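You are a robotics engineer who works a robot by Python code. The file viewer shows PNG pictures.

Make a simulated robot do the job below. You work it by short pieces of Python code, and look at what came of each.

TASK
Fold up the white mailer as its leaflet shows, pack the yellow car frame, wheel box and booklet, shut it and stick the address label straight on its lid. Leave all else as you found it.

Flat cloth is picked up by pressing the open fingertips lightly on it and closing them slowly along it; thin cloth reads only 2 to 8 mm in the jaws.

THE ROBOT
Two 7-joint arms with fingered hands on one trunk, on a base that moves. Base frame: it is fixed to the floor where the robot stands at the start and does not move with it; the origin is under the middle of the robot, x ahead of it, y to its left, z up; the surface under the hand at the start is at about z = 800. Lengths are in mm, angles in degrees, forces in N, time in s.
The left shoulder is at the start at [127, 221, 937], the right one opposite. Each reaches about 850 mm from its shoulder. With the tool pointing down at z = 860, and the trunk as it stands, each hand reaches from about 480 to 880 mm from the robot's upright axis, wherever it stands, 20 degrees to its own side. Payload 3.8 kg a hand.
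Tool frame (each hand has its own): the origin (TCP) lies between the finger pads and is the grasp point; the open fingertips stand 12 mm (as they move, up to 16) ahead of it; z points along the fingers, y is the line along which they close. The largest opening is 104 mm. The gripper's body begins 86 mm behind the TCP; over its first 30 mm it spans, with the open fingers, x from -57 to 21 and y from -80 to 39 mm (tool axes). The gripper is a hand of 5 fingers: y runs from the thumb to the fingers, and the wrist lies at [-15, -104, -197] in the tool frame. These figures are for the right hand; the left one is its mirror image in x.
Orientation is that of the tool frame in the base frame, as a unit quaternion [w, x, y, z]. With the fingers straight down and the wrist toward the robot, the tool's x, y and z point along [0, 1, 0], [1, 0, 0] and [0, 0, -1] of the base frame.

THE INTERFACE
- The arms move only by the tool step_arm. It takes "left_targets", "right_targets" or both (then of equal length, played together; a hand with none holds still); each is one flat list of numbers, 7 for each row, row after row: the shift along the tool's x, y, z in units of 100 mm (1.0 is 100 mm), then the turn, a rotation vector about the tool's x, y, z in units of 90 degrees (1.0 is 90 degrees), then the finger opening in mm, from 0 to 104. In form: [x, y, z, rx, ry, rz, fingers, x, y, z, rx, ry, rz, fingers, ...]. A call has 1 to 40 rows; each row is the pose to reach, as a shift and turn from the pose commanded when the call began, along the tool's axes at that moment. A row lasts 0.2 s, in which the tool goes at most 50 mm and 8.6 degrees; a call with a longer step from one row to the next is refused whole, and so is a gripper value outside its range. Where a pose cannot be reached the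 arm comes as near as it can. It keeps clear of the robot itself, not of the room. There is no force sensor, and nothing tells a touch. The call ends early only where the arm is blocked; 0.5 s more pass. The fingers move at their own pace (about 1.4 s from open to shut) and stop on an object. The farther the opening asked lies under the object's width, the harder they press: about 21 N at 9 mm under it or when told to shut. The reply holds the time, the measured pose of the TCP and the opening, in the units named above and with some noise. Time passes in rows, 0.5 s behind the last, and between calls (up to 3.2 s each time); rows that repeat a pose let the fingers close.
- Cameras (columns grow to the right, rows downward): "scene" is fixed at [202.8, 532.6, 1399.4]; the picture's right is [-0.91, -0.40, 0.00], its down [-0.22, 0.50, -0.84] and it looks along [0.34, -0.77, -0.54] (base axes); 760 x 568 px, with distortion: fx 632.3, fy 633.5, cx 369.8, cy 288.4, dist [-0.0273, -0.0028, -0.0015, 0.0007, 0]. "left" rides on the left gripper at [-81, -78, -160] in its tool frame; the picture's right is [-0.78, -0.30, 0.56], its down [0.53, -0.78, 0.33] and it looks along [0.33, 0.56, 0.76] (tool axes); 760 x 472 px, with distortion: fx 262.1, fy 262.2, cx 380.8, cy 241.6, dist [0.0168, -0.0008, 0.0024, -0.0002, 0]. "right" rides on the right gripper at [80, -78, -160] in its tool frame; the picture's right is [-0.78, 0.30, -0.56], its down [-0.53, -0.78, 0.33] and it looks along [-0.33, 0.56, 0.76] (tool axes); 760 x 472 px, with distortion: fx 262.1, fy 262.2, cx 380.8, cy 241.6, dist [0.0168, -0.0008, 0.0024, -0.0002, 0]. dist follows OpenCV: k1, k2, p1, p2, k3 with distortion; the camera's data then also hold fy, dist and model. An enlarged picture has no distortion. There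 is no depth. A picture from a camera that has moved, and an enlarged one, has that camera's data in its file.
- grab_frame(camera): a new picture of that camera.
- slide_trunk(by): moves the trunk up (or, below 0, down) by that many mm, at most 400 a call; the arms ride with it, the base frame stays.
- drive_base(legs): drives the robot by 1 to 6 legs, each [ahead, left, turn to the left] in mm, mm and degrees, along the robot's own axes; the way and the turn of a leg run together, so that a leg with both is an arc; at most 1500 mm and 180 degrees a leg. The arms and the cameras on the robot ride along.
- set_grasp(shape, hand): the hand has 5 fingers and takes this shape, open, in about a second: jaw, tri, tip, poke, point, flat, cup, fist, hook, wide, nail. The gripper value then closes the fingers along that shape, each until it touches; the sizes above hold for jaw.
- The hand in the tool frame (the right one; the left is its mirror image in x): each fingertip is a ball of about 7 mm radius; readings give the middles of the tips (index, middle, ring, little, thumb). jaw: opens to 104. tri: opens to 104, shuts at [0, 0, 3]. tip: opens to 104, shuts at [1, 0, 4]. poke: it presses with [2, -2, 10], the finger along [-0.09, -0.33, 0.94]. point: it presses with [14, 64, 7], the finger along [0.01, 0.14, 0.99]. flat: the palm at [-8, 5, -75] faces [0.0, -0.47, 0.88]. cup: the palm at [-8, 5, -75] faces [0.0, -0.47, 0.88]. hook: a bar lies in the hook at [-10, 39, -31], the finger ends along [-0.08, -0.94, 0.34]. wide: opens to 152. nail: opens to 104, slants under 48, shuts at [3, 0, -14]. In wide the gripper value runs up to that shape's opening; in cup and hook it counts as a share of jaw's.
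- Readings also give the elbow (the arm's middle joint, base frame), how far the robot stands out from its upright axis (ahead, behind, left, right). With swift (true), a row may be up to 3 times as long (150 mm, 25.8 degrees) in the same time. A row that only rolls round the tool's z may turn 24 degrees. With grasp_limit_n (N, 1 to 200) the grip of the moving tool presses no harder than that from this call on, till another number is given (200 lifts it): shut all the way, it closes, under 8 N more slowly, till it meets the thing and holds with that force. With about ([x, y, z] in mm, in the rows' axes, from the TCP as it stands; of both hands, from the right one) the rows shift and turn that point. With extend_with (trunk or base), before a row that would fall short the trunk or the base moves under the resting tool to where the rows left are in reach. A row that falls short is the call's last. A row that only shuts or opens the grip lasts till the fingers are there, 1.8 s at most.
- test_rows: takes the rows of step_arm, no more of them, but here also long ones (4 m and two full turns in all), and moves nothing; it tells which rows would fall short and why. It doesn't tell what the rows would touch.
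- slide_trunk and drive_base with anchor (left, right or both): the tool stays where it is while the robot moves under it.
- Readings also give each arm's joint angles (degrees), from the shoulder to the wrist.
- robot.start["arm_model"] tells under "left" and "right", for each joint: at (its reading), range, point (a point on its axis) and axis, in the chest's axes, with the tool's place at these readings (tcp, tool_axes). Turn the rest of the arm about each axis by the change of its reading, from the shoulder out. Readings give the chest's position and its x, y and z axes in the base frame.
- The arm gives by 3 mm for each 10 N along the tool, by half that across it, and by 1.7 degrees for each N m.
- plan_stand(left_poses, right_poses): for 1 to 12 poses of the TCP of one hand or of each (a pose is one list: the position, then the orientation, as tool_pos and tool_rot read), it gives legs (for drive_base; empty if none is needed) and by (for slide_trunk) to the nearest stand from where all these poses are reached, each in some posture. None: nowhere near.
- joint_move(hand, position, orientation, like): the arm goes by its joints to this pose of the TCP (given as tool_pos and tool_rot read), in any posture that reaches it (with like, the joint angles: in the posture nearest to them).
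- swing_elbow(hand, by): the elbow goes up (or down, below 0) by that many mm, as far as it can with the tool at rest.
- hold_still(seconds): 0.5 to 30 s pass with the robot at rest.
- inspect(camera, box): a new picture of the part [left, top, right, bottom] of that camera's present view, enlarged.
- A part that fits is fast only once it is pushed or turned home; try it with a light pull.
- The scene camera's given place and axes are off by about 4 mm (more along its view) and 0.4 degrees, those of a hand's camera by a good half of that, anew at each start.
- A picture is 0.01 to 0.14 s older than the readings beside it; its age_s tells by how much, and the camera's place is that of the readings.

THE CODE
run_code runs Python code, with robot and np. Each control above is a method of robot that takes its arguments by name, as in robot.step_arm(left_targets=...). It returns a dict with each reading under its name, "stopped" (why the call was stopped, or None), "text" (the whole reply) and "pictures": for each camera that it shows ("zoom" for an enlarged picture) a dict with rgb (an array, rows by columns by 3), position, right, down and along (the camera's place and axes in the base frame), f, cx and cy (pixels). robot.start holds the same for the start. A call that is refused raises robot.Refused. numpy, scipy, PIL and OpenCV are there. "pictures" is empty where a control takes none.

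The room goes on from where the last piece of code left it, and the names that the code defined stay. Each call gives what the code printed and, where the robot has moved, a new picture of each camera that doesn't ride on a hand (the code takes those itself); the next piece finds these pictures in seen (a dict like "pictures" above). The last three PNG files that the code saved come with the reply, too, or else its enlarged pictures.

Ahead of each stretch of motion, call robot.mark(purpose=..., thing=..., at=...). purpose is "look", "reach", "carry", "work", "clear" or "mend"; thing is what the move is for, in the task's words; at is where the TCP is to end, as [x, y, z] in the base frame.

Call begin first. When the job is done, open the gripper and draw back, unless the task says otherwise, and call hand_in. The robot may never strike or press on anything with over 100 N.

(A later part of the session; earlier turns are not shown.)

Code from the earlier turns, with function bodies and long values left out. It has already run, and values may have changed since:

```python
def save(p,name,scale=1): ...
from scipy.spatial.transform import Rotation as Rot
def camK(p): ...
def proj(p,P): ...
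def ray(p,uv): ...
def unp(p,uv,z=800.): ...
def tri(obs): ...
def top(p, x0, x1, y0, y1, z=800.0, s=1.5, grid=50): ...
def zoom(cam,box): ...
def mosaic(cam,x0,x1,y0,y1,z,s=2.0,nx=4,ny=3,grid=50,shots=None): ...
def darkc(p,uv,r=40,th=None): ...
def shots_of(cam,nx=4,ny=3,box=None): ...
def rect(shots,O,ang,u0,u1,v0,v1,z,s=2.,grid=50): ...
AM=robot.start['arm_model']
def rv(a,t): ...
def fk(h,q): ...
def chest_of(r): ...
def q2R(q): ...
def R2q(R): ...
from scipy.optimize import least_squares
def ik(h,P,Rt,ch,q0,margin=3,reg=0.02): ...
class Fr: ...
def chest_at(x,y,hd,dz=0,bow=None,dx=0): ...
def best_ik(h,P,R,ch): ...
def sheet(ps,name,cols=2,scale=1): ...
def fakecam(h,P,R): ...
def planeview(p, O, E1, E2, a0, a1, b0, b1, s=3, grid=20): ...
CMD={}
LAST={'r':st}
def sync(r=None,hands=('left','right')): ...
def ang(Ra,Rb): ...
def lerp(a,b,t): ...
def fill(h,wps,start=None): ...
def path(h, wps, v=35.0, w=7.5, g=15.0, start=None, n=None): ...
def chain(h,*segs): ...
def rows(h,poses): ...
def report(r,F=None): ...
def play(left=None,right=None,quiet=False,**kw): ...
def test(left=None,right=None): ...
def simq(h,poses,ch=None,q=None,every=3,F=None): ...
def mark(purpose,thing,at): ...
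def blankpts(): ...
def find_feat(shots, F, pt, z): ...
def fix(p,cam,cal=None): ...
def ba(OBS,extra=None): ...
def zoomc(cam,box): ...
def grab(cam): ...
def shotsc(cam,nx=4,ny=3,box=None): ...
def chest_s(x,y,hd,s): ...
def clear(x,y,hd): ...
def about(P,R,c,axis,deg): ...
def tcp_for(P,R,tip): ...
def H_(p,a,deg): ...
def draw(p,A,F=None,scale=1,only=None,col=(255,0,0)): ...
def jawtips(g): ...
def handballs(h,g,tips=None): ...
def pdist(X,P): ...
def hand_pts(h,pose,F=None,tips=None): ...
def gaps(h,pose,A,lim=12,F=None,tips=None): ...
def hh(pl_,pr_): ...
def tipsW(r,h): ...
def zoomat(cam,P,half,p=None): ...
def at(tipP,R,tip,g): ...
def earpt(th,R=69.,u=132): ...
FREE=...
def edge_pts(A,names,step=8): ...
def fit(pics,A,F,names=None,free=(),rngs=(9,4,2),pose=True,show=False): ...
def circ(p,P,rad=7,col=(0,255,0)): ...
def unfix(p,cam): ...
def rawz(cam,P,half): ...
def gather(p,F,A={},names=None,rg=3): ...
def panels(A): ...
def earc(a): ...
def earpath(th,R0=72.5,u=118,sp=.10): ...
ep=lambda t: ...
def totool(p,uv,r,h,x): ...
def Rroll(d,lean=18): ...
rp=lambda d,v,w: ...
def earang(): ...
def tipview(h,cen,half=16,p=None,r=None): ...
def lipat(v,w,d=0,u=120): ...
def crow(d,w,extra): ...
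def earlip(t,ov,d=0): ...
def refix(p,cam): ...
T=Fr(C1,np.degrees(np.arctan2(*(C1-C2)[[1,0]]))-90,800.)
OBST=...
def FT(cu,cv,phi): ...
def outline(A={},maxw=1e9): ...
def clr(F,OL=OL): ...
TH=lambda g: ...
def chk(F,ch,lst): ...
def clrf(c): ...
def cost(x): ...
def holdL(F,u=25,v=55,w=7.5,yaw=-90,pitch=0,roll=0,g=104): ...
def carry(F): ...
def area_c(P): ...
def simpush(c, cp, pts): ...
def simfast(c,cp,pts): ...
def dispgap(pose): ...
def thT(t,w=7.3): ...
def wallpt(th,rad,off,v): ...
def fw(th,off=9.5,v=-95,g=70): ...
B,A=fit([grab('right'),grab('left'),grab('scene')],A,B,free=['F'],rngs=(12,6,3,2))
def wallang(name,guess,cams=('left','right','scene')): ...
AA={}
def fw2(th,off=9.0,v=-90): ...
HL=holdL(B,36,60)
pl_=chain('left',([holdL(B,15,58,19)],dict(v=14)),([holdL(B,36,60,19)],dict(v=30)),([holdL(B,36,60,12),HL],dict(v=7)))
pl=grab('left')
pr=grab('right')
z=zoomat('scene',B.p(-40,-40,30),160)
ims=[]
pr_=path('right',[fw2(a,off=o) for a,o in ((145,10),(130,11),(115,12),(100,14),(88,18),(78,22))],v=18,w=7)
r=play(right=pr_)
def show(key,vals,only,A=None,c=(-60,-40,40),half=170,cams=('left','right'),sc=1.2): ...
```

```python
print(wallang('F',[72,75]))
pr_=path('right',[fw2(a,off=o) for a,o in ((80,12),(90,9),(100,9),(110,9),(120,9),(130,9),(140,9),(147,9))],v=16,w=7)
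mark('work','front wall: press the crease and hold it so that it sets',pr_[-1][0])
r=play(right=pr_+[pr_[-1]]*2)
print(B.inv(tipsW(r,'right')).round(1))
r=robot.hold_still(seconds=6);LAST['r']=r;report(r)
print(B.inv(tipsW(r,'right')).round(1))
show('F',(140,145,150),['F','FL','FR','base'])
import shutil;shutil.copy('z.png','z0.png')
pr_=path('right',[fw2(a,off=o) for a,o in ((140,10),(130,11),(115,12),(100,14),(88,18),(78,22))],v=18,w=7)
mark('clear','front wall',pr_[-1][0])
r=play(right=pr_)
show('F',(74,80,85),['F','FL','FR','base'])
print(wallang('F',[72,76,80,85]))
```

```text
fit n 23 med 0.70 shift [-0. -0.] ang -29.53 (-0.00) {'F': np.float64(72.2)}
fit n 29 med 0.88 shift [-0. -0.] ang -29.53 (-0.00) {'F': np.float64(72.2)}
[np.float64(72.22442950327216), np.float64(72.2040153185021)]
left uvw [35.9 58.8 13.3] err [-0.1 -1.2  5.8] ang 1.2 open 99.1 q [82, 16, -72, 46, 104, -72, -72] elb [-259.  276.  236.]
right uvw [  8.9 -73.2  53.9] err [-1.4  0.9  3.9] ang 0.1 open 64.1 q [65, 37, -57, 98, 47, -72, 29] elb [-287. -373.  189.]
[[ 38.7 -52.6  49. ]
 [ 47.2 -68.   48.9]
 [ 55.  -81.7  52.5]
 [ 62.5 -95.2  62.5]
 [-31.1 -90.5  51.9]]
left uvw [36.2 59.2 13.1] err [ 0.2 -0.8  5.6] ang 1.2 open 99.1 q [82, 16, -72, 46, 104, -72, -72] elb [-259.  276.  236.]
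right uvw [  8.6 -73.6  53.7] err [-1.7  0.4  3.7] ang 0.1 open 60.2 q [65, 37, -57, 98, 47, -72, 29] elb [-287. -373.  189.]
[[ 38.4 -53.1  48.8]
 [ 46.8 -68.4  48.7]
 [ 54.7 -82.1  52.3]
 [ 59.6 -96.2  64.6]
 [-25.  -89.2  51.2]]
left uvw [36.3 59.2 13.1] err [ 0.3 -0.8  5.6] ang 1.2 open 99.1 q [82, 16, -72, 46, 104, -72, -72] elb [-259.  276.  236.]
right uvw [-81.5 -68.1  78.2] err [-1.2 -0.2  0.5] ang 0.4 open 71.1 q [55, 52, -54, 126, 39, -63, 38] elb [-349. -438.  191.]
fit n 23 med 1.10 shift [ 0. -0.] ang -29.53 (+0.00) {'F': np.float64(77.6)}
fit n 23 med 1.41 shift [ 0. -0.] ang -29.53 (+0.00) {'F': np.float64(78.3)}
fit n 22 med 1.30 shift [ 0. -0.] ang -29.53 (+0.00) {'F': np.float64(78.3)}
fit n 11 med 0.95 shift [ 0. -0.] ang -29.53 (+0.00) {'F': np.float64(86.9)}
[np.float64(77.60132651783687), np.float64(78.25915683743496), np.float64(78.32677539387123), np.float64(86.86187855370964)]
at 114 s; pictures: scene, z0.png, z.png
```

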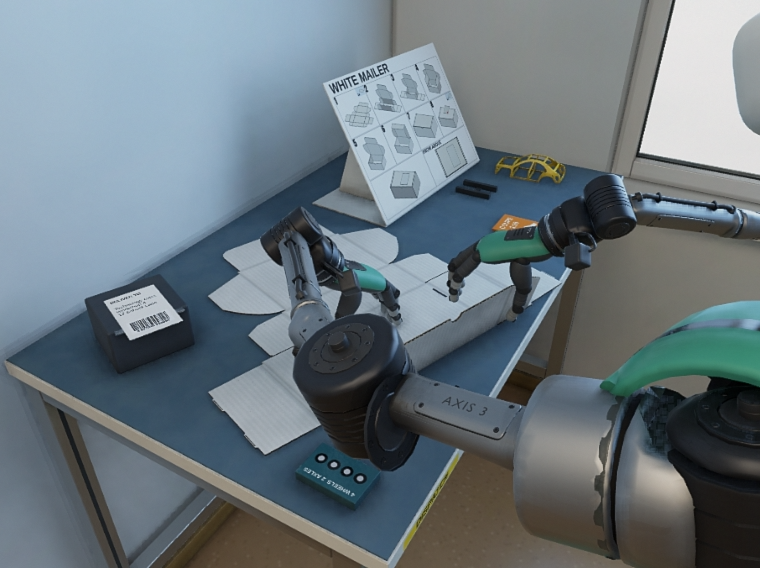

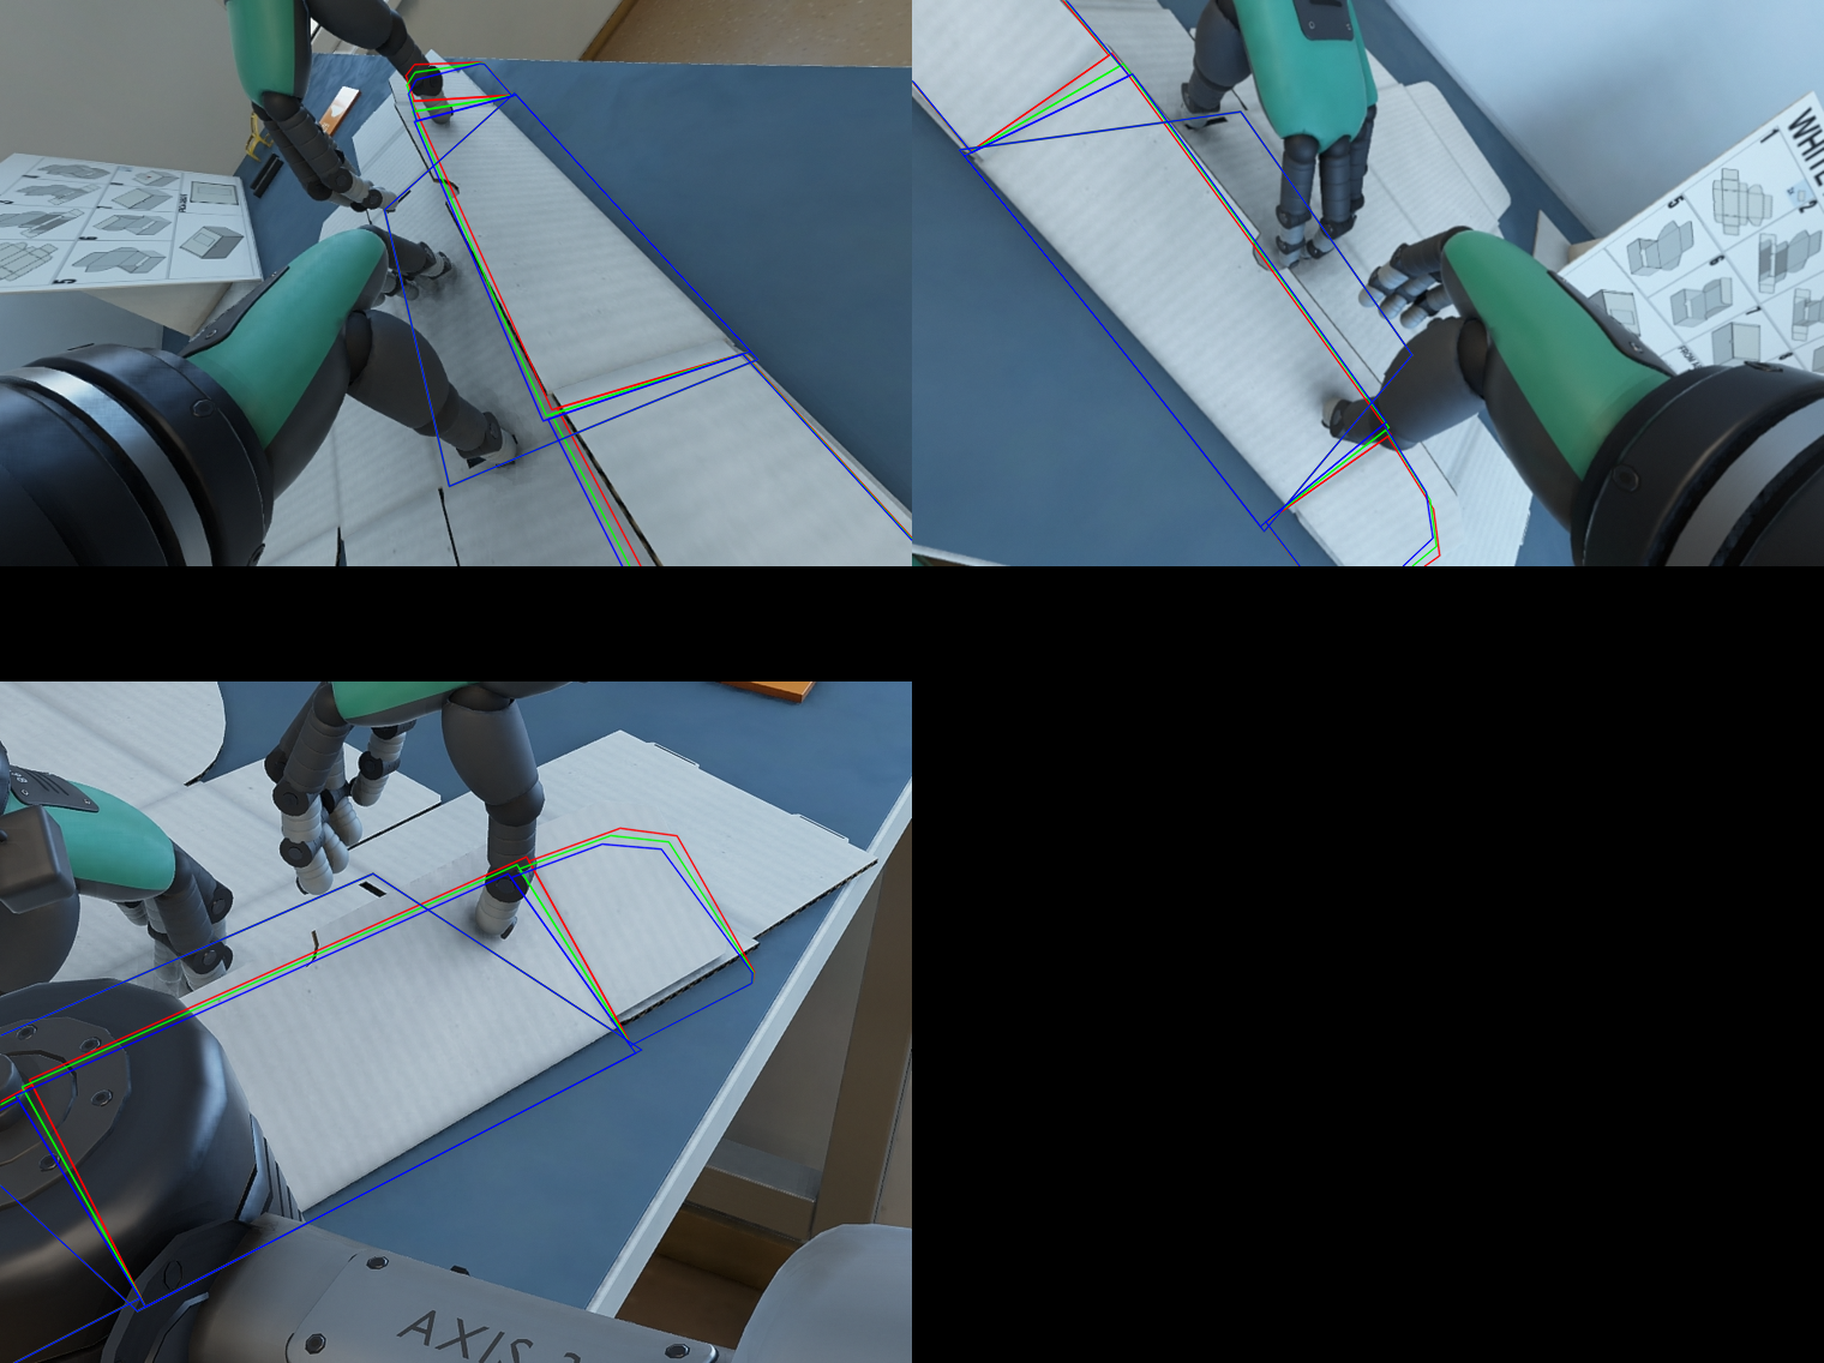

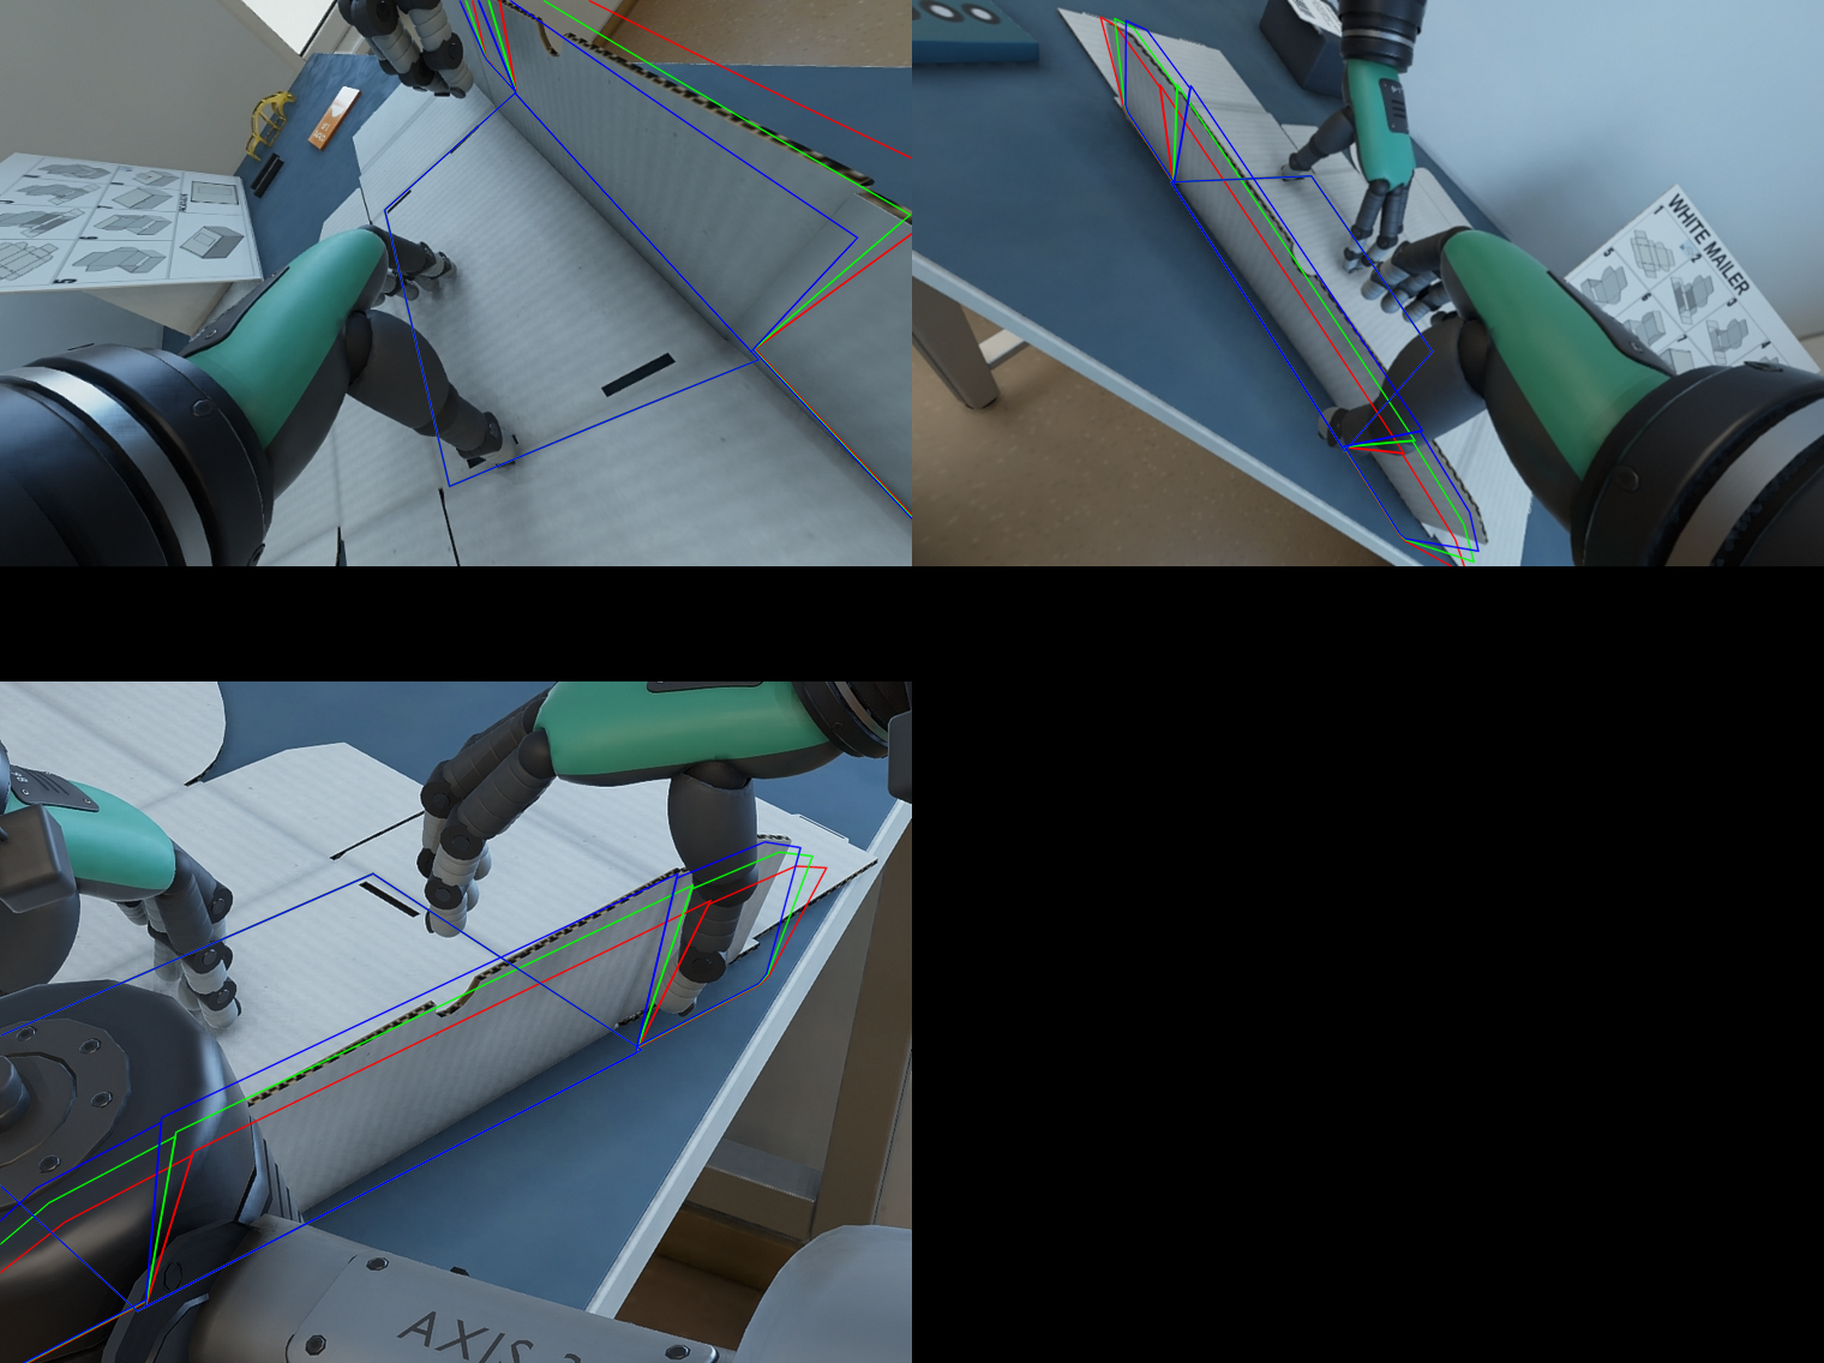

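```python
pics=[grab('left'),grab('right'),zoomat('scene',B.p(100,0,0),400),zoomat('scene',B.p(0,-200,0),150)]
F2=Fr(B.p(3,2,0)[:2],B.ang+2.5,800.)
print(FREE.keys() if isinstance(FREE,dict) else FREE)
names=[n for n in FREE if n[0]!='F']
F2,_=fit(pics,{'F':75},F2,names=names,rngs=(14,8,4,2))
print(B.inv(F2.O),F2.ang)
B=F2;AA={'F':75}
print(wallang('F',[72,76,80]))
show('F',(72,76,80),None,c=(60,0,0),half=380)
```

```text
dict_keys(['F', 'FL', 'FR', 'KL', 'KR', 'IL', 'IR', 'WL', 'WR', 'T'])
fit n 308 med 0.47 shift [ 7.1 -3.9] ang -26.15 (+0.88) {}
[10.22908163 -1.56875531  0.        ] -26.153199865072416
fit n 36 med 0.35 shift [-0. -0.] ang -26.15 (-0.00) {'F': np.float64(75.5)}
fit n 34 med 0.39 shift [ 0. -0.] ang -26.15 (-0.00) {'F': np.float64(75.5)}
fit n 33 med 0.35 shift [ 0. -0.] ang -26.15 (-0.00) {'F': np.float64(75.5)}
[np.float64(75.53079242899037), np.float64(75.48497532797197), np.float64(75.51232481938278)]
at 114 s; pictures: z.png
```

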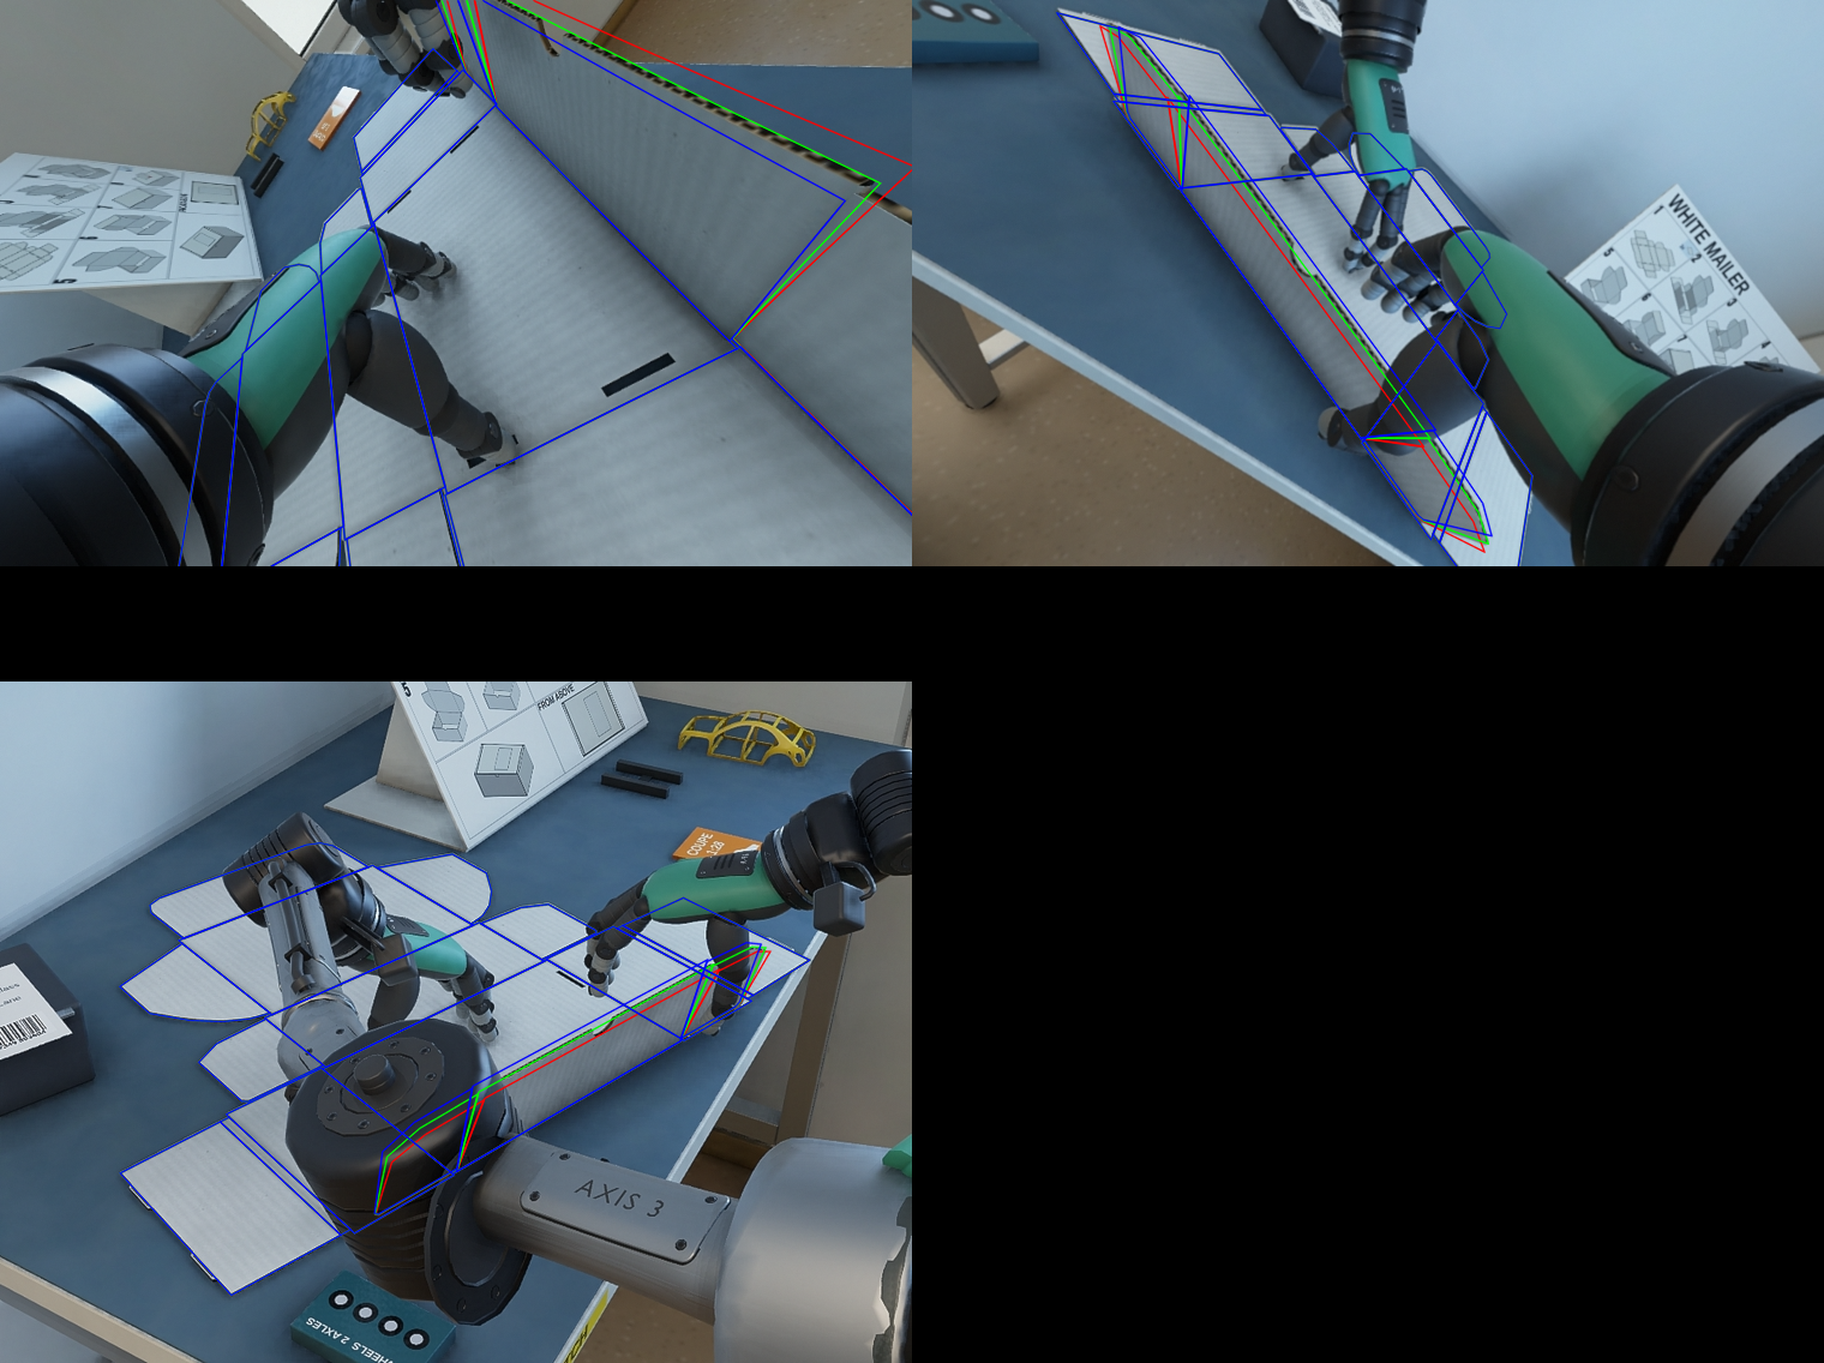

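```python
r=LAST['r'];ch=chest_of(r)
print('T of B',T.inv(B.O).round(1),T.ang-B.ang,'corner',T.inv(B.p(-73.8,-305,0)).round(1),clr(B))
print('robot',{k:r[k] for k in r if 'base' in k or 'trunk' in k})
print('shoulders',[B.inv(ch[0]+ch[1]@np.array(AM[h]['point'][0])).round() for h in('left','right')])
print(AM['right']['range'])
print({k:B.inv(T.p(np.c_[P,np.zeros(len(P))]))[:,:2].round().tolist() for k,P in OBST.items()})
def plate(th,psi,rad=68,v=-100,lag=0,g=104,pit=90,off=8.8,F=None):
    # ring fingertip behind the back wall; hand turned with the wall
    F=F or B
    ps=np.radians(psi);z=np.array([np.sin(ps),np.cos(ps),0]);y=np.array([0,0,-1.]);x=np.cross(y,z)
    R=np.c_[x,y,z]@rv([1,0,0],np.radians(-(90-pit)))
    R=rv([0,1,0],-np.radians(th-lag))@R
    t=np.radians(th);P=(79.3+rad*np.cos(t)+off*np.sin(t),v,1.6+rad*np.sin(t)-off*np.cos(t))
    R=F.R@R
    return (F.p(P)-R@jawtips(g)[2],R,g)
for pit in (90,80):
  for psi in (10,25,40):
    p=plate(25,psi,pit=pit,lag=15);print(pit,psi,B.inv(p[0]).round(),(B.R.T@p[1][:,2]).round(2),[np.round(x).tolist() if np.ndim(x) else round(x,1) for x in best_ik('right',p[0],p[1],ch)[:3]],gaps('right',p,{'F':75,'K':25},5))
```

```text
T of B [ 167.  -362.6    0. ] 19.862907069604468 corner [  -6.1 -624.4    0. ] {'wheel': 34, 'disp': 66, 'leaf': 12, 'book': 73, 'wall': 98}
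robot {'trunk travel left (down, up)': [-199.0, 257.0]}
shoulders [array([-531.,  177.,  319.]), array([-534., -127.,  320.])]
[[-66.0, 170.0], [-23.0, 147.0], [-147.0, 147.0], [2.0, 144.0], [-164.0, 164.0], [-115.0, 115.0], [-172.0, 172.0]]
{'wheel': [[-209.0, 271.0], [-128.0, 300.0], [-109.0, 247.0], [-190.0, 218.0]], 'disp': [[185.0, 263.0], [192.0, 383.0], [314.0, 377.0], [298.0, 257.0]], 'leaf': [[282.0, -206.0], [471.0, -157.0], [583.0, -574.0], [400.0, -629.0]], 'book': [[37.0, -396.0], [136.0, -361.0], [163.0, -435.0], [64.0, -471.0]], 'wall': [[338.0, 561.0], [455.0, 603.0], [880.0, -572.0], [762.0, -615.0]]}
90 10 [ 161. -105.   86.] [0.17 0.98 0.03] [[82.0, 11.0, -32.0, 11.0, 90.0, -72.0, 78.0], np.float64(13.7), np.float64(4.2)] {'f2-K': -3, 'f1-K': 3, 'f3-K': -8, 'f1-D': 4, 'f0-D': 4, 'f2-KR': -10, 'f1-KR': -10, 'f0-KR': 4, 'f3-KR': -8, 'f0-WR': -4}
90 25 [ 159. -112.   86.] [0.42 0.91 0.07] [[66.0, 3.0, 13.0, 39.0, 46.0, -76.0, 93.0], np.float64(0.0), np.float64(0.0)] {'f2-K': -4, 'f1-K': 2, 'f0-K': 5, 'f3-K': -9, 'f1-D': 4, 'f2-KR': -9, 'f1-KR': -9, 'f0-KR': -9, 'f3-KR': -5, 'f0-WR': 0}
90 40 [ 155. -118.   85.] [0.63 0.77 0.11] [[52.0, 18.0, -17.0, 63.0, 67.0, -55.0, 122.0], np.float64(0.0), np.float64(0.0)] {'f2-K': -7, 'f1-K': 1, 'f0-K': 4, 'f3-K': -9, 'f1-D': 4, 'f2-KR': -10, 'f1-KR': -8, 'f0-KR': -9, 'f3-KR': 0, 'f0-WR': 3}
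80 10 [163. -95.  86.] [ 0.2   0.97 -0.14] [[86.0, 9.0, -39.0, 11.0, 85.0, -71.0, 85.0], np.float64(9.1), np.float64(2.7)] {'f2-K': -6, 'f1-K': 0, 'f3-K': -7, 'f1-D': 3, 'f0-D': 2, 'f2-KR': -8, 'f1-KR': -9, 'f3-KR': -4, 'f1-WR': 5, 'f0-WR': -10}
80 25 [ 164. -102.   86.] [ 0.44  0.89 -0.1 ] [[67.0, 3.0, 8.0, 41.0, 38.0, -77.0, 102.0], np.float64(0.0), np.float64(0.0)] {'f2-K': -7, 'f1-K': -1, 'f0-K': 3, 'f3-K': -6, 'f1-D': 4, 'f0-D': 5, 'f2-KR': -8, 'f1-KR': -9, 'f0-KR': -5, 'f3-KR': -1, 'f0-WR': -4}
80 40 [ 162. -110.   85.] [ 0.65  0.75 -0.06] [[58.0, 18.0, -23.0, 61.0, 58.0, -61.0, 132.0], np.float64(0.0), np.float64(0.0)] {'f2-K': -8, 'f1-K': -2, 'f0-K': 3, 'f3-K': -6, 'f1-D': 4, 'f2-KR': -7, 'f1-KR': -10, 'f0-KR': -8, 'f3-KR': 4, 'f0-WR': 1}
at 114 s; pictures: none, as the robot has not moved
```

```python
class FR3:
    def __init__(s,O,R): s.O=np.array(O,float);s.R=np.array(R,float)
    def p(s,*a):
        a=np.array(a[0] if len(a)==1 else a,float);return s.O+a@s.R.T
    def inv(s,P): return (np.array(P,float)-s.O)@s.R
def rolled(F,deg,c=(0,124,0),ax=(-1,0,0)):
    M=rv(F.R@np.array(ax,float),np.radians(deg));C=F.p(*c);return FR3(C+M@(F.O-C),M@F.R)
BR=rolled(B,10);print(B.inv(BR.p(140,-120,0)))
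def tablegap(h,pose):
    X,Rr,N=hand_pts(h,pose);d=X[:,2]-Rr;return round(float(d.min())),str(N[d.argmin()])
def plate(th,psi,pit=110,rad=72,v=-106,lag=0,g=104,off=8.8,F=None,k=1):
    F=F or B
    ps=np.radians(psi);z=np.array([0,1.,0]);y=np.array([0,0,-1.]);x=np.cross(y,z)
    R=rv([0,0,1],-ps)@np.c_[x,y,z]@rv([1,0,0],np.radians(-(90-pit)))
    R=rv([0,1,0],-np.radians(th-lag))@R
    t=np.radians(th);P=(79.3+rad*np.cos(t)+off*np.sin(t),v,1.6+rad*np.sin(t)-off*np.cos(t))
    R=F.R@R
    return (F.p(P)-R@jawtips(g)[k],R,g)
def short(d): return {k:v for k,v in d.items()}
print(B.R.T@plate(0,0,110)[1])
stands={'now':ch}
rb=np.array([-51.8,64.8]);hd=-26.6
for dx,s in((80,150),(0,70),(60,90)):
    p_=rb+dx*np.array([np.cos(np.radians(hd)),np.sin(np.radians(hd))]);stands[(dx,s)]=chest_s(*p_,hd,s);print(dx,s,clear(*p_,hd))
def ikline(h,p): 
    o=[]
    for k,c in stands.items():
        q,e,a,el=best_ik(h,p[0],p[1],c);o.append('%s e%.0f q%s'%(k,e+3*a,q.round().astype(int).tolist()))
    return ' | '.join(o)
for psi in (10,25):
  for pit in (85,95):
    p=plate(0,psi,pit,rad=80,off=11,F=BR);print(0,psi,pit,tablegap('right',p),gaps('right',p,{'F':75,'SR':-8},4,F=BR));print('   ',ikline('right',p))
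```

```text
[ 140.         -116.29309173   42.37015535]
[[ 1.00000000e+00  2.60518210e-17  4.93713967e-17]
 [ 2.71936542e-17  3.42020143e-01  9.39692621e-01]
 [ 0.00000000e+00 -9.39692621e-01  3.42020143e-01]]
80 150 (45, 105)
0 70 (120, 180)
60 90 (63, 124)
0 10 85 (23, 'f2') {'f2-K': 0, 'f1-K': 1, 'f0-K': 1, 'f3-K': -2, 'f0-D': 0, 'f2-KR': -9, 'f1-KR': -10, 'f0-KR': -3, 'f3-KR': -8, 'f0-WR': -5, 'f2-table': -18, 'f1-table': -17, 'f0-table': -17, 'f3-table': -13}
    now e37 q[88, 8, -39, 11, 77, -75, 95] | (80, 150) e0 q[66, 6, -1, 49, 42, -97, 103] | (0, 70) e4 q[104, 6, -12, 11, 50, -90, 98] | (60, 90) e0 q[79, 19, -26, 56, 70, -95, 117]
0 10 95 (22, 'f2') {'f2-K': 3, 'f1-K': 2, 'f0-K': 2, 'f3-K': 2, 'f0-D': 1, 'f2-KR': -10, 'f1-KR': -10, 'palm-KR': -3, 'f0-KR': -5, 'f3-KR': -10, 'f0-WR': -1, 'f2-table': -20, 'f1-table': -24, 'palm-table': 0, 'f0-table': -17, 'f3-table': -17}
    now e40 q[85, 10, -34, 11, 83, -75, 89] | (80, 150) e0 q[64, 7, 5, 47, 49, -96, 98] | (0, 70) e3 q[101, 8, -1, 11, 50, -90, 93] | (60, 90) e0 q[75, 21, -21, 56, 76, -92, 112]
0 25 85 (22, 'f2') {'f2-K': -1, 'f1-K': 1, 'f0-K': -1, 'f3-K': -5, 'f0-D': 2, 'f2-KR': -9, 'f1-KR': -10, 'f0-KR': -8, 'f3-KR': -8, 'f0-WR': -1, 'f2-table': -18, 'f1-table': -17, 'f0-table': -17, 'f3-table': -13}
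    now e0 q[79, 3, 4, 25, 33, -78, 106] | (80, 150) e0 q[59, 23, -27, 70, 64, -79, 130] | (0, 70) e0 q[84, 17, -26, 54, 63, -86, 128] | (60, 90) e0 q[70, 24, -26, 75, 65, -87, 136]
0 25 95 (21, 'f2') {'f2-K': 3, 'f1-K': 2, 'f0-K': 1, 'f3-K': 1, 'f0-D': 2, 'f2-KR': -10, 'f1-KR': -10, 'palm-KR': -3, 'f0-KR': -10, 'f3-KR': -10, 'f0-WR': 1, 'f2-table': -20, 'f1-table': -24, 'palm-table': 0, 'f0-table': -17, 'f3-table': -17}
    now e0 q[73, 4, 9, 30, 40, -78, 100] | (80, 150) e0 q[53, 24, -22, 71, 71, -74, 124] | (0, 70) e0 q[78, 20, -21, 58, 69, -81, 124] | (60, 90) e0 q[63, 26, -21, 77, 72, -81, 131]
at 114 s; pictures: none, as the robot has not moved
```

```python
def gp(h,p,A,lim=4,F=None): return {k:v for k,v in gaps(h,p,A,lim,F=F).items() if not k.endswith('table')}
stands={(0,70):stands[(0,70)],(60,90):stands[(60,90)]}
for psi,pit in((20,105),(20,112),(15,118)):
    p=plate(0,psi,pit,rad=80,off=11,F=BR);print(0,psi,pit,tablegap('right',p),gp('right',p,{'F':75,'SR':-8},4,F=BR));print('   ',ikline('right',p))
for th,psi,pit,lag in((35,12,112,0),(45,5,112,0),(60,-5,112,0),(75,-12,112,0),(90,-20,112,0),(105,-28,112,0),(120,-35,112,0),(120,-35,120,8),(120,-45,115,0)):
    p=plate(th,psi,pit,lag=lag,rad=66);print(th,psi,pit,tablegap('right',p),gp('right',p,{'F':75,'K':th},4));print('   ',ikline('right',p))
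```

```text
0 20 105 (16, 'f1') {'f2-K': 4, 'f1-K': 2, 'f0-K': 4, 'f0-D': 2, 'f2-KR': -5, 'f1-KR': -5, 'palm-KR': -15, 'f0-KR': -5, 'f3-KR': -5, 'f0-WR': 2, 'palm-SR': 2, 'f3-SR': 3}
    (0, 70) e0 q[77, 6, 10, 50, 52, -92, 107] | (60, 90) e0 q[61, 25, -16, 71, 81, -80, 119]
0 20 112 (11, 'f1') {'f1-K': 2, 'f0-D': 2, 'palm-KR': -12, 'f0-WR': 2, 'palm-SR': 0}
    (0, 70) e0 q[75, 6, 14, 49, 56, -91, 103] | (60, 90) e0 q[59, 26, -15, 69, -91, 76, -67]
0 15 118 (7, 'f1') {'f1-K': 2, 'f0-D': 2, 'palm-KR': 0, 'f0-WR': 3}
    (0, 70) e0 q[83, 8, 19, 29, 58, -92, 91] | (60, 90) e0 q[61, 20, -8, 58, 90, -84, 103]
35 12 112 (-14, 'palm') {'f2-K': 2, 'f1-K': 0, 'f0-K': 0, 'f0-D': 2, 'f2-KR': 4, 'f1-KR': 4, 'palm-KR': -9, 'f0-KR': 2, 'f3-KR': 4, 'palm-SR': -2, 'palm-PR': 3}
    (0, 70) e0 q[68, 6, 21, 47, 72, -92, 62] | (60, 90) e0 q[51, 5, 19, 66, 78, -93, 67]
45 5 112 (-3, 'palm') {'f2-K': 2, 'f1-K': 0, 'f0-K': 0, 'f0-D': 2, 'f2-KR': 4, 'f1-KR': 4, 'palm-KR': -5, 'f0-KR': 2, 'f3-KR': 4}
    (0, 70) e0 q[72, 7, 20, 42, 71, -96, 50] | (60, 90) e0 q[54, 7, 17, 63, 79, -97, 56]
60 -5 112 (14, 'f3') {'f2-K': 2, 'f1-K': 0, 'f0-K': 0, 'f0-D': 2, 'f2-KR': 4, 'f1-KR': 4, 'palm-KR': -3, 'f0-KR': 2, 'f3-KR': 4, 'f0-WR': 4}
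    (0, 70) e0 q[73, 9, 16, 45, 72, -99, 37] | (60, 90) e0 q[55, 10, 13, 66, 80, -99, 43]
75 -12 112 (28, 'f3') {'f2-K': 2, 'f1-K': 0, 'f0-K': 0, 'f0-D': 2, 'f2-KR': 4, 'palm-KR': 0, 'f0-KR': 3, 'f0-WR': 3}
    (0, 70) e0 q[67, 11, 11, 57, 75, -98, 28] | (60, 90) e0 q[52, 13, 9, 75, 82, -97, 33]
90 -20 112 (38, 'f3') {'f2-K': 2, 'f1-K': 0, 'f0-K': 0, 'f0-D': 2, 'f2-KR': 4, 'palm-KR': 0, 'f0-KR': 4, 'f0-WR': 3}
    (0, 70) e0 q[60, 14, 6, 72, 78, -94, 20] | (60, 90) e0 q[45, 22, 1, 86, 88, -88, 24]
105 -28 112 (45, 'f3') {'f2-K': 2, 'f1-K': 0, 'f0-K': 0, 'f0-D': 2, 'f2-KR': 3, 'palm-KR': 3, 'palm-WR': -3, 'f0-WR': 3}
    (0, 70) e0 q[51, 22, -1, 87, 82, -84, 14] | (60, 90) e0 q[37, 26, 1, 100, 85, -80, 15]
120 -35 112 (31, 'th') {'f2-K': 2, 'f1-K': 0, 'f0-K': 0, 'f0-D': 2, 'f2-KR': 3, 'palm-WR': -14, 'f0-WR': 3}
    (0, 70) e0 q[41, 25, 0, 101, 79, -73, 5] | (60, 90) e0 q[26, 28, 3, 112, 81, -70, 5]
120 -35 120 (45, 'f2') {'f2-K': 1, 'f1-K': 0, 'f0-K': 2, 'f2-KR': 1, 'palm-WR': 2, 'th-WR': -4}
    (0, 70) e0 q[53, 25, -4, 90, 80, -87, 11] | (60, 90) e0 q[39, 30, -2, 103, 84, -83, 14]
120 -45 115 (40, 'th') {'f2-K': 2, 'f1-K': 0, 'f0-K': 0, 'f0-D': 3, 'f2-KR': 2, 'palm-WR': -14}
    (0, 70) e0 q[45, 29, -5, 105, 70, -76, 14] | (60, 90) e0 q[30, 34, -3, 116, 72, -71, 16]
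at 114 s; pictures: none, as the robot has not moved
```

```python
CH70=chest_s(-51.8,64.8,-26.6,70)
def optpose(h,p0,A,tipgoals,marg,prev=None,F=None,tab=8,wreg=.08,ch=None,q0=None,other=None,extra=None,tips=None,dflt=8):
    F=F or B;PN=panels(A)
    Pl,Rr,N=handballs(h,p0[2],tips);Pl,Rr,N=Pl[::2],Rr[::2],N[::2]
    tp=(jawtips(p0[2])*([-1,1,1] if h=='left' else 1)) if tips is None else np.array(tips)
    if other is not None:
        Po,Ro,_=handballs(other[0],other[1][2]);Po=(other[1][0]+Po@other[1][1].T)[::2];Ro=Ro[::2]
    def mk(x): return (p0[0]+x[:3],Rot.from_rotvec(np.radians(x[3:])).as_matrix()@p0[1],p0[2])
    def f(x):
        p=mk(x);Wp=p[0]+Pl@p[1].T;X=F.inv(Wp);o=[np.maximum(0,tab-(Wp[:,2]-800-Rr))]
        for n,P in PN.items():
            m=marg.get(n,dflt)
            if m is None: continue
            o.append(np.maximum(0,m-(pdist(X,P)-Rr)))
        for k,Pg,Wt in tipgoals: o.append(np.array(Wt)@(F.inv(p[0]+p[1]@tp[k])-Pg))
        ref=prev or p0;o.append(wreg*np.degrees(Rot.from_matrix(p[1]@ref[1].T).as_rotvec()))
        if other is not None: o.append(np.maximum(0,15-(np.linalg.norm(Wp[:,None]-Po[None],axis=2)-Rr[:,None]-Ro[None]).min(1)))
        if extra: o.append(np.atleast_1d(extra(p)))
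        return np.concatenate(o)
    s=least_squares(f,np.zeros(6),max_nfev=40,diff_step=None,x_scale=1.)
    return mk(s.x)
def kgoal(th,rad,v,off=8.8,wr=.3,wv=.5):
    t=np.radians(th);n=np.array([np.sin(t),0,-np.cos(t)]);e=np.array([np.cos(t),0,np.sin(t)])
    return np.array([79.3,v,1.6])+rad*e+off*n,np.array([3*n,wr*e,[0,wv,0]])
KP={};prev=None
for th,psi,pit,lag in((40,8,116,-5),(52,0,116,0),(65,-7,116,0),(80,-14,116,0),(95,-22,116,3),(110,-28,120,6),(122,-32,122,10)):
    p0=plate(th,psi,pit,lag=lag,rad=68);Pg,Wt=kgoal(th,68,-106)
    p=optpose('right',p0,{'F':75,'K':th},[(1,Pg,Wt)],{'K':-.5,'D':1,'KR':2,'WR':2},tab=9,wreg=.3);KP[th]=p
    q,e,a,el=best_ik('right',p[0],p[1],CH70)
    print(th,tablegap('right',p),gp('right',p,{'F':75,'K':th},6),'tip',B.inv(p[0]+p[1]@jawtips(104)[1]).round(),'d%.0f'%ang(p[1],p0[1]),'step %.0f'%(ang(p[1],prev[1]) if prev else 0),q.round().astype(int).tolist(),round(e+3*a),B.inv(el).round());prev=p
```

```text
40 (7, 'f3') {'f2-K': 2, 'f1-K': 0, 'f0-K': 2, 'f1-D': 4, 'f0-D': 0, 'f2-KR': 5, 'f1-KR': 5, 'palm-KR': 1, 'f0-WR': 1} tip [ 145. -107.   45.] d14 step 0 [92, 15, -17, 11, 96, -93, 42] 18 [-222. -272.  170.]
52 (8, 'f3') {'f2-K': 2, 'f1-K': 0, 'f0-K': 0, 'f0-D': 0, 'f2-KR': 5, 'f1-KR': 6, 'palm-KR': 2, 'f0-KR': 3, 'f0-WR': 2} tip [ 130. -106.   52.] d3 step 11 [90, 12, 27, 11, 58, -99, 29] 0 [-224. -274.  161.]
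65 (19, 'f3') {'f2-K': 2, 'f1-K': 0, 'f0-K': 0, 'f0-D': 1, 'f2-KR': 5, 'palm-KR': 2, 'f0-KR': 4, 'f0-WR': 3} tip [ 116. -106.   60.] d0 step 14 [78, 10, 17, 36, 70, -102, 28] 0 [-240. -259.  102.]
80 (33, 'f3') {'f2-K': 2, 'f1-K': 0, 'f0-K': 0, 'f0-D': 1, 'f2-KR': 5, 'palm-KR': 5, 'f0-KR': 5, 'f0-WR': 3} tip [ 100. -106.   67.] d0 step 17 [70, 11, 11, 53, 75, -101, 22] 0 [-259. -263.   70.]
95 (41, 'f3') {'f2-K': 2, 'f1-K': 0, 'f0-K': 1, 'f0-D': 2, 'f2-KR': 3, 'palm-KR': 6, 'f0-WR': 4} tip [  82. -106.   70.] d0 step 14 [63, 15, 5, 69, 78, -98, 18] 0 [-282. -278.   44.]
110 (45, 'f3') {'f2-K': 1, 'f1-K': 0, 'f0-K': 2, 'f0-D': 3, 'f2-KR': 2} tip [  64. -106.   69.] d0 step 12 [59, 18, 1, 78, 79, -96, 12] 0 [-299. -294.   31.]
122 (44, 'f3') {'f2-K': 1, 'f1-K': 0, 'f0-K': 3, 'f0-D': 4, 'f2-KR': 1, 'th-WR': 2} tip [  51. -106.   64.] d2 step 8 [53, 24, -2, 86, 83, -89, 7] 0 [-323. -318.   21.]
at 114 s; pictures: none, as the robot has not moved
```

```python
CH50=chest_s(-51.8,64.8,-26.6,50)
def qi(h,p,c=None):
    q,e,a,el=best_ik(h,p[0],p[1],c or CH50);return q.round().astype(int).tolist(),round(e+3*a),B.inv(el).round().tolist()
for th in KP: print(th,qi('right',KP[th]))
# left pinch
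def fpin(F,th,v,rad,g,yaw=0,roll=0):
    t=np.radians(th);R=F.R@rv([0,1,0],np.radians(th-90))@B.R.T@B.ori(yaw,0,roll)
    return (F.p(-79.3-rad*np.cos(t),v,1.6+rad*np.sin(t)),R,g)
for roll in (0,15,-15,-30):
    p=fpin(B,75.5,-55,56,40,roll=roll);print('pinch',roll,(B.R.T@p[1][:,2]).round(2),qi('left',p),gp('left',p,{'F':75.5},15),hh(p,plate(0,20,112,rad=80,off=11,F=BR)),hh(p,CMD['right']))
for yaw,roll,pitch,u,v in((-60,-20,0,-22,-15),(-60,20,0,-22,-15),(-45,15,0,-15,-15),(-75,25,0,-28,-15)):
    p=holdL(B,u,v,13,yaw,pitch,roll);print(yaw,roll,B.inv(p[0]+(jawtips(104)*[-1,1,1])@p[1].T).round().tolist(),qi('left',p),[{k:v for k,v in gp('left',p,{'F':75.5,'K':th},15).items() if 'base' not in k} for th in(115,122)],hh(p,KP[122]))
```

```text
40 ([95, 13, 7, 11, 73, -97, 44], 8, [-212.0, -273.0, 156.0])
52 ([82, 9, 19, 34, 70, -102, 42], 0, [-227.0, -259.0, 89.0])
65 ([77, 10, 15, 45, 74, -103, 34], 0, [-237.0, -258.0, 66.0])
80 ([71, 12, 10, 59, 77, -102, 26], 0, [-253.0, -266.0, 42.0])
95 ([65, 16, 4, 73, 79, -98, 22], 0, [-273.0, -283.0, 21.0])
110 ([61, 19, 1, 82, 80, -97, 16], 0, [-289.0, -299.0, 11.0])
122 ([56, 25, -2, 89, 85, -90, 11], 0, [-313.0, -324.0, 2.0])
pinch 0 [ 0.25  0.   -0.97] ([43, -20, -45, 117, -35, -106, 27], 0, [-365.0, 122.0, -40.0]) {} (180, np.str_('f0'), np.str_('f3')) (-60, np.str_('wrist'), np.str_('cam'))
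pinch 15 [ 0.24  0.26 -0.94] ([124, 4, -97, 108, 55, -105, 96], 0, [-205.0, 232.0, 268.0]) {} (179, np.str_('f0'), np.str_('palm')) (-35, np.str_('wrist'), np.str_('wrist'))
pinch -15 [ 0.24 -0.26 -0.94] ([38, -17, -40, 125, -23, -99, 32], 0, [-383.0, 140.0, -57.0]) {} (180, np.str_('f0'), np.str_('f3')) (-17, np.str_('wrist'), np.str_('cam'))
pinch -30 [ 0.22 -0.5  -0.84] ([84, 32, -70, 131, 25, -80, 96], 0, [-248.0, 371.0, 92.0]) {'palm-F': 14} (180, np.str_('f0'), np.str_('f3')) (-34, np.str_('cam'), np.str_('cam'))
-60 -20 [[2.0, -69.0, 12.0], [15.0, -62.0, 5.0], [31.0, -54.0, 3.0], [47.0, -41.0, 16.0], [-53.0, 37.0, 11.0]] ([82, 22, -51, 84, 83, -78, -4], 0, [-232.0, 327.0, 84.0]) [{'f2-K': -9, 'f1-K': 5, 'palm-K': -11, 'f3-K': -10, 'wrist-D': -47, 'f2-D': -7, 'f1-D': 3, 'palm-D': -15, 'f3-D': 7, 'wrist-T': -17, 'wrist-WL': -48}, {'f2-K': -10, 'f1-K': -4, 'palm-K': -6, 'f0-K': 14, 'f3-K': -9, 'wrist-D': -28, 'f2-D': -1, 'f1-D': -9, 'palm-D': -15, 'cam-D': -5, 'f0-D': 1, 'f3-D': 14, 'th-D': 7, 'wrist-T': -4, 'cam-T': 11, 'wrist-WL': -22}] (40, np.str_('f1'), np.str_('f0'))
-60 20 [[4.0, -68.0, 8.0], [18.0, -60.0, 13.0], [31.0, -54.0, 23.0], [36.0, -47.0, 46.0], [-51.0, 37.0, 11.0]] ([103, 30, -82, 107, 57, -66, 15], 0, [-222.0, 360.0, 169.0]) [{'f3-K': 8, 'palm-D': 10, 'f3-D': 8}, {'f2-K': 10, 'f3-K': -3, 'f2-D': 10, 'palm-D': -6, 'f3-D': -5, 'wrist-T': 9}] (35, np.str_('f2'), np.str_('f0'))
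-45 15 [[23.0, -60.0, 9.0], [35.0, -48.0, 12.0], [47.0, -38.0, 20.0], [51.0, -29.0, 42.0], [-57.0, 28.0, 11.0]] ([104, 27, -82, 104, 55, -72, 31], 0, [-215.0, 345.0, 174.0]) [{'th-F': 14, 'f2-K': 3, 'f1-K': 14, 'f3-K': -7, 'f2-D': 5, 'palm-D': -5, 'f3-D': -6}, {'th-F': 14, 'f2-K': -6, 'f1-K': 5, 'f3-K': -9, 'wrist-D': 11, 'f2-D': -6, 'f1-D': 7, 'palm-D': -15, 'f3-D': -4, 'wrist-T': 2}] (34, np.str_('f1'), np.str_('f0'))
-75 25 [[-17.0, -73.0, 8.0], [-1.0, -69.0, 14.0], [12.0, -66.0, 25.0], [17.0, -62.0, 48.0], [-43.0, 43.0, 11.0]] ([82, 28, -61, 110, 52, -72, -12], 0, [-242.0, 353.0, 85.0]) [{'th-F': 10}, {'th-F': 10, 'palm-D': 10, 'f3-D': 11, 'wrist-T': 13}] (39, np.str_('f3'), np.str_('f0'))
at 114 s; pictures: none, as the robot has not moved
```

```python
for c in ((167,-362.6,19.9),(150,-362,20),(145,-365,20),(150,-360,22),(145,-368,21),(140,-372,20)):
    F=FT(*c);print(c,clr(F),T.inv(F.p(-73.8,-305,0))[0].round(),B.inv(F.O).round())
```

```text
(167, -362.6, 19.9) {'wheel': 34, 'disp': 66, 'leaf': 12, 'book': 73, 'wall': 98} -6.0 [0. 0. 0.]
(150, -362, 20) {'wheel': 19, 'disp': 73, 'leaf': 12, 'book': 74, 'wall': 115} -24.0 [-16.  -5.   0.]
(145, -365, 20) {'wheel': 15, 'disp': 77, 'leaf': 13, 'book': 71, 'wall': 120} -29.0 [-20. -10.   0.]
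(150, -360, 22) {'wheel': 26, 'disp': 81, 'leaf': 16, 'book': 77, 'wall': 117} -33.0 [-17.  -3.   0.]
(145, -368, 21) {'wheel': 21, 'disp': 85, 'leaf': 13, 'book': 69, 'wall': 121} -33.0 [-19. -13.   0.]
(140, -372, 20) {'wheel': 13, 'disp': 86, 'leaf': 13, 'book': 64, 'wall': 125} -34.0 [-22. -18.   0.]
at 114 s; pictures: none, as the robot has not moved
```

```python
def xf(p,Fa,Fb): return (Fb.p(Fa.inv(p[0])),Fb.R@Fa.R.T@p[1],p[2])
def sh(p,du=0,dv=0,dw=0,g=None,F=None): return (p[0]+(F or B).R@np.array([du,dv,dw],float),p[1],p[2] if g is None else g)
B0=B;KP0=dict(KP);B1=FT(150,-360,22);BR1=rolled(B1,10)
INS=plate(0,20,112,rad=80,off=11,F=BR1)
PRE=plate(0,30,106,rad=72,v=-218,off=16,F=BR1)
print(tablegap('right',PRE),gp('right',PRE,{'F':75,'SR':-8},20,F=BR1),gp('right',PRE,{'F':75},20),qi('right',PRE,chest_s(-51.8,64.8,-26.6,55)),qi('right',INS,chest_s(-51.8,64.8,-26.6,55)))
mark('reach','back wall',PRE[0])
r=robot.slide_trunk(by=-95,anchor='both');LAST['r']=r;report(r);print(r['text'][-300:])
ch=chest_of(r);print(ch[0],chest_s(-51.8,64.8,-26.6,55)[0])
```

```text
(29, 'f1') {'f2-KR': 16, 'f1-KR': 19, 'f2-IR': 9, 'palm-IR': -3, 'f3-IR': -3} {} ([64, 35, -7, 73, 83, -81, 123], 0, [-304.0, -364.0, 53.0]) ([68, 23, -12, 65, 84, -80, 116], 0, [-272.0, -311.0, 48.0])
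left uvw [29.5 59.8 13. ] err [ 0.1 -0.1  5.5] ang 1.2 open 99.1 q [96, 27, -69, 70, 104, -77, -54] elb [-220.  352.  157.]
right uvw [-94.4 -60.4  79.2] err [-0.2  0.5  1.5] ang 0.3 open 71.1 q [72, 52, -44, 136, 53, -80, 40] elb [-321. -414.  106.]
3, 40.0]
right_elbow: [0.4, -446.1, 905.6]
trunk travel left (down, up): [-104.0, 352.0]
robot x, y, heading: [-51.8, 64.8, -26.6]
stands out: [690.0, 371.0, 406.0, 509.0]
chest position: [6.6, 40.0, 1019.4]
chest axes: [[0.8481, -0.425, -0.3165], [0.4479, 0.8941, -0.0001], [0.283, -0.1416, 0.9486]]
[   6.6   40.  1019.4] [   3.9356141    36.88968352 1016.06666667]
at 116 s; pictures: scene
```

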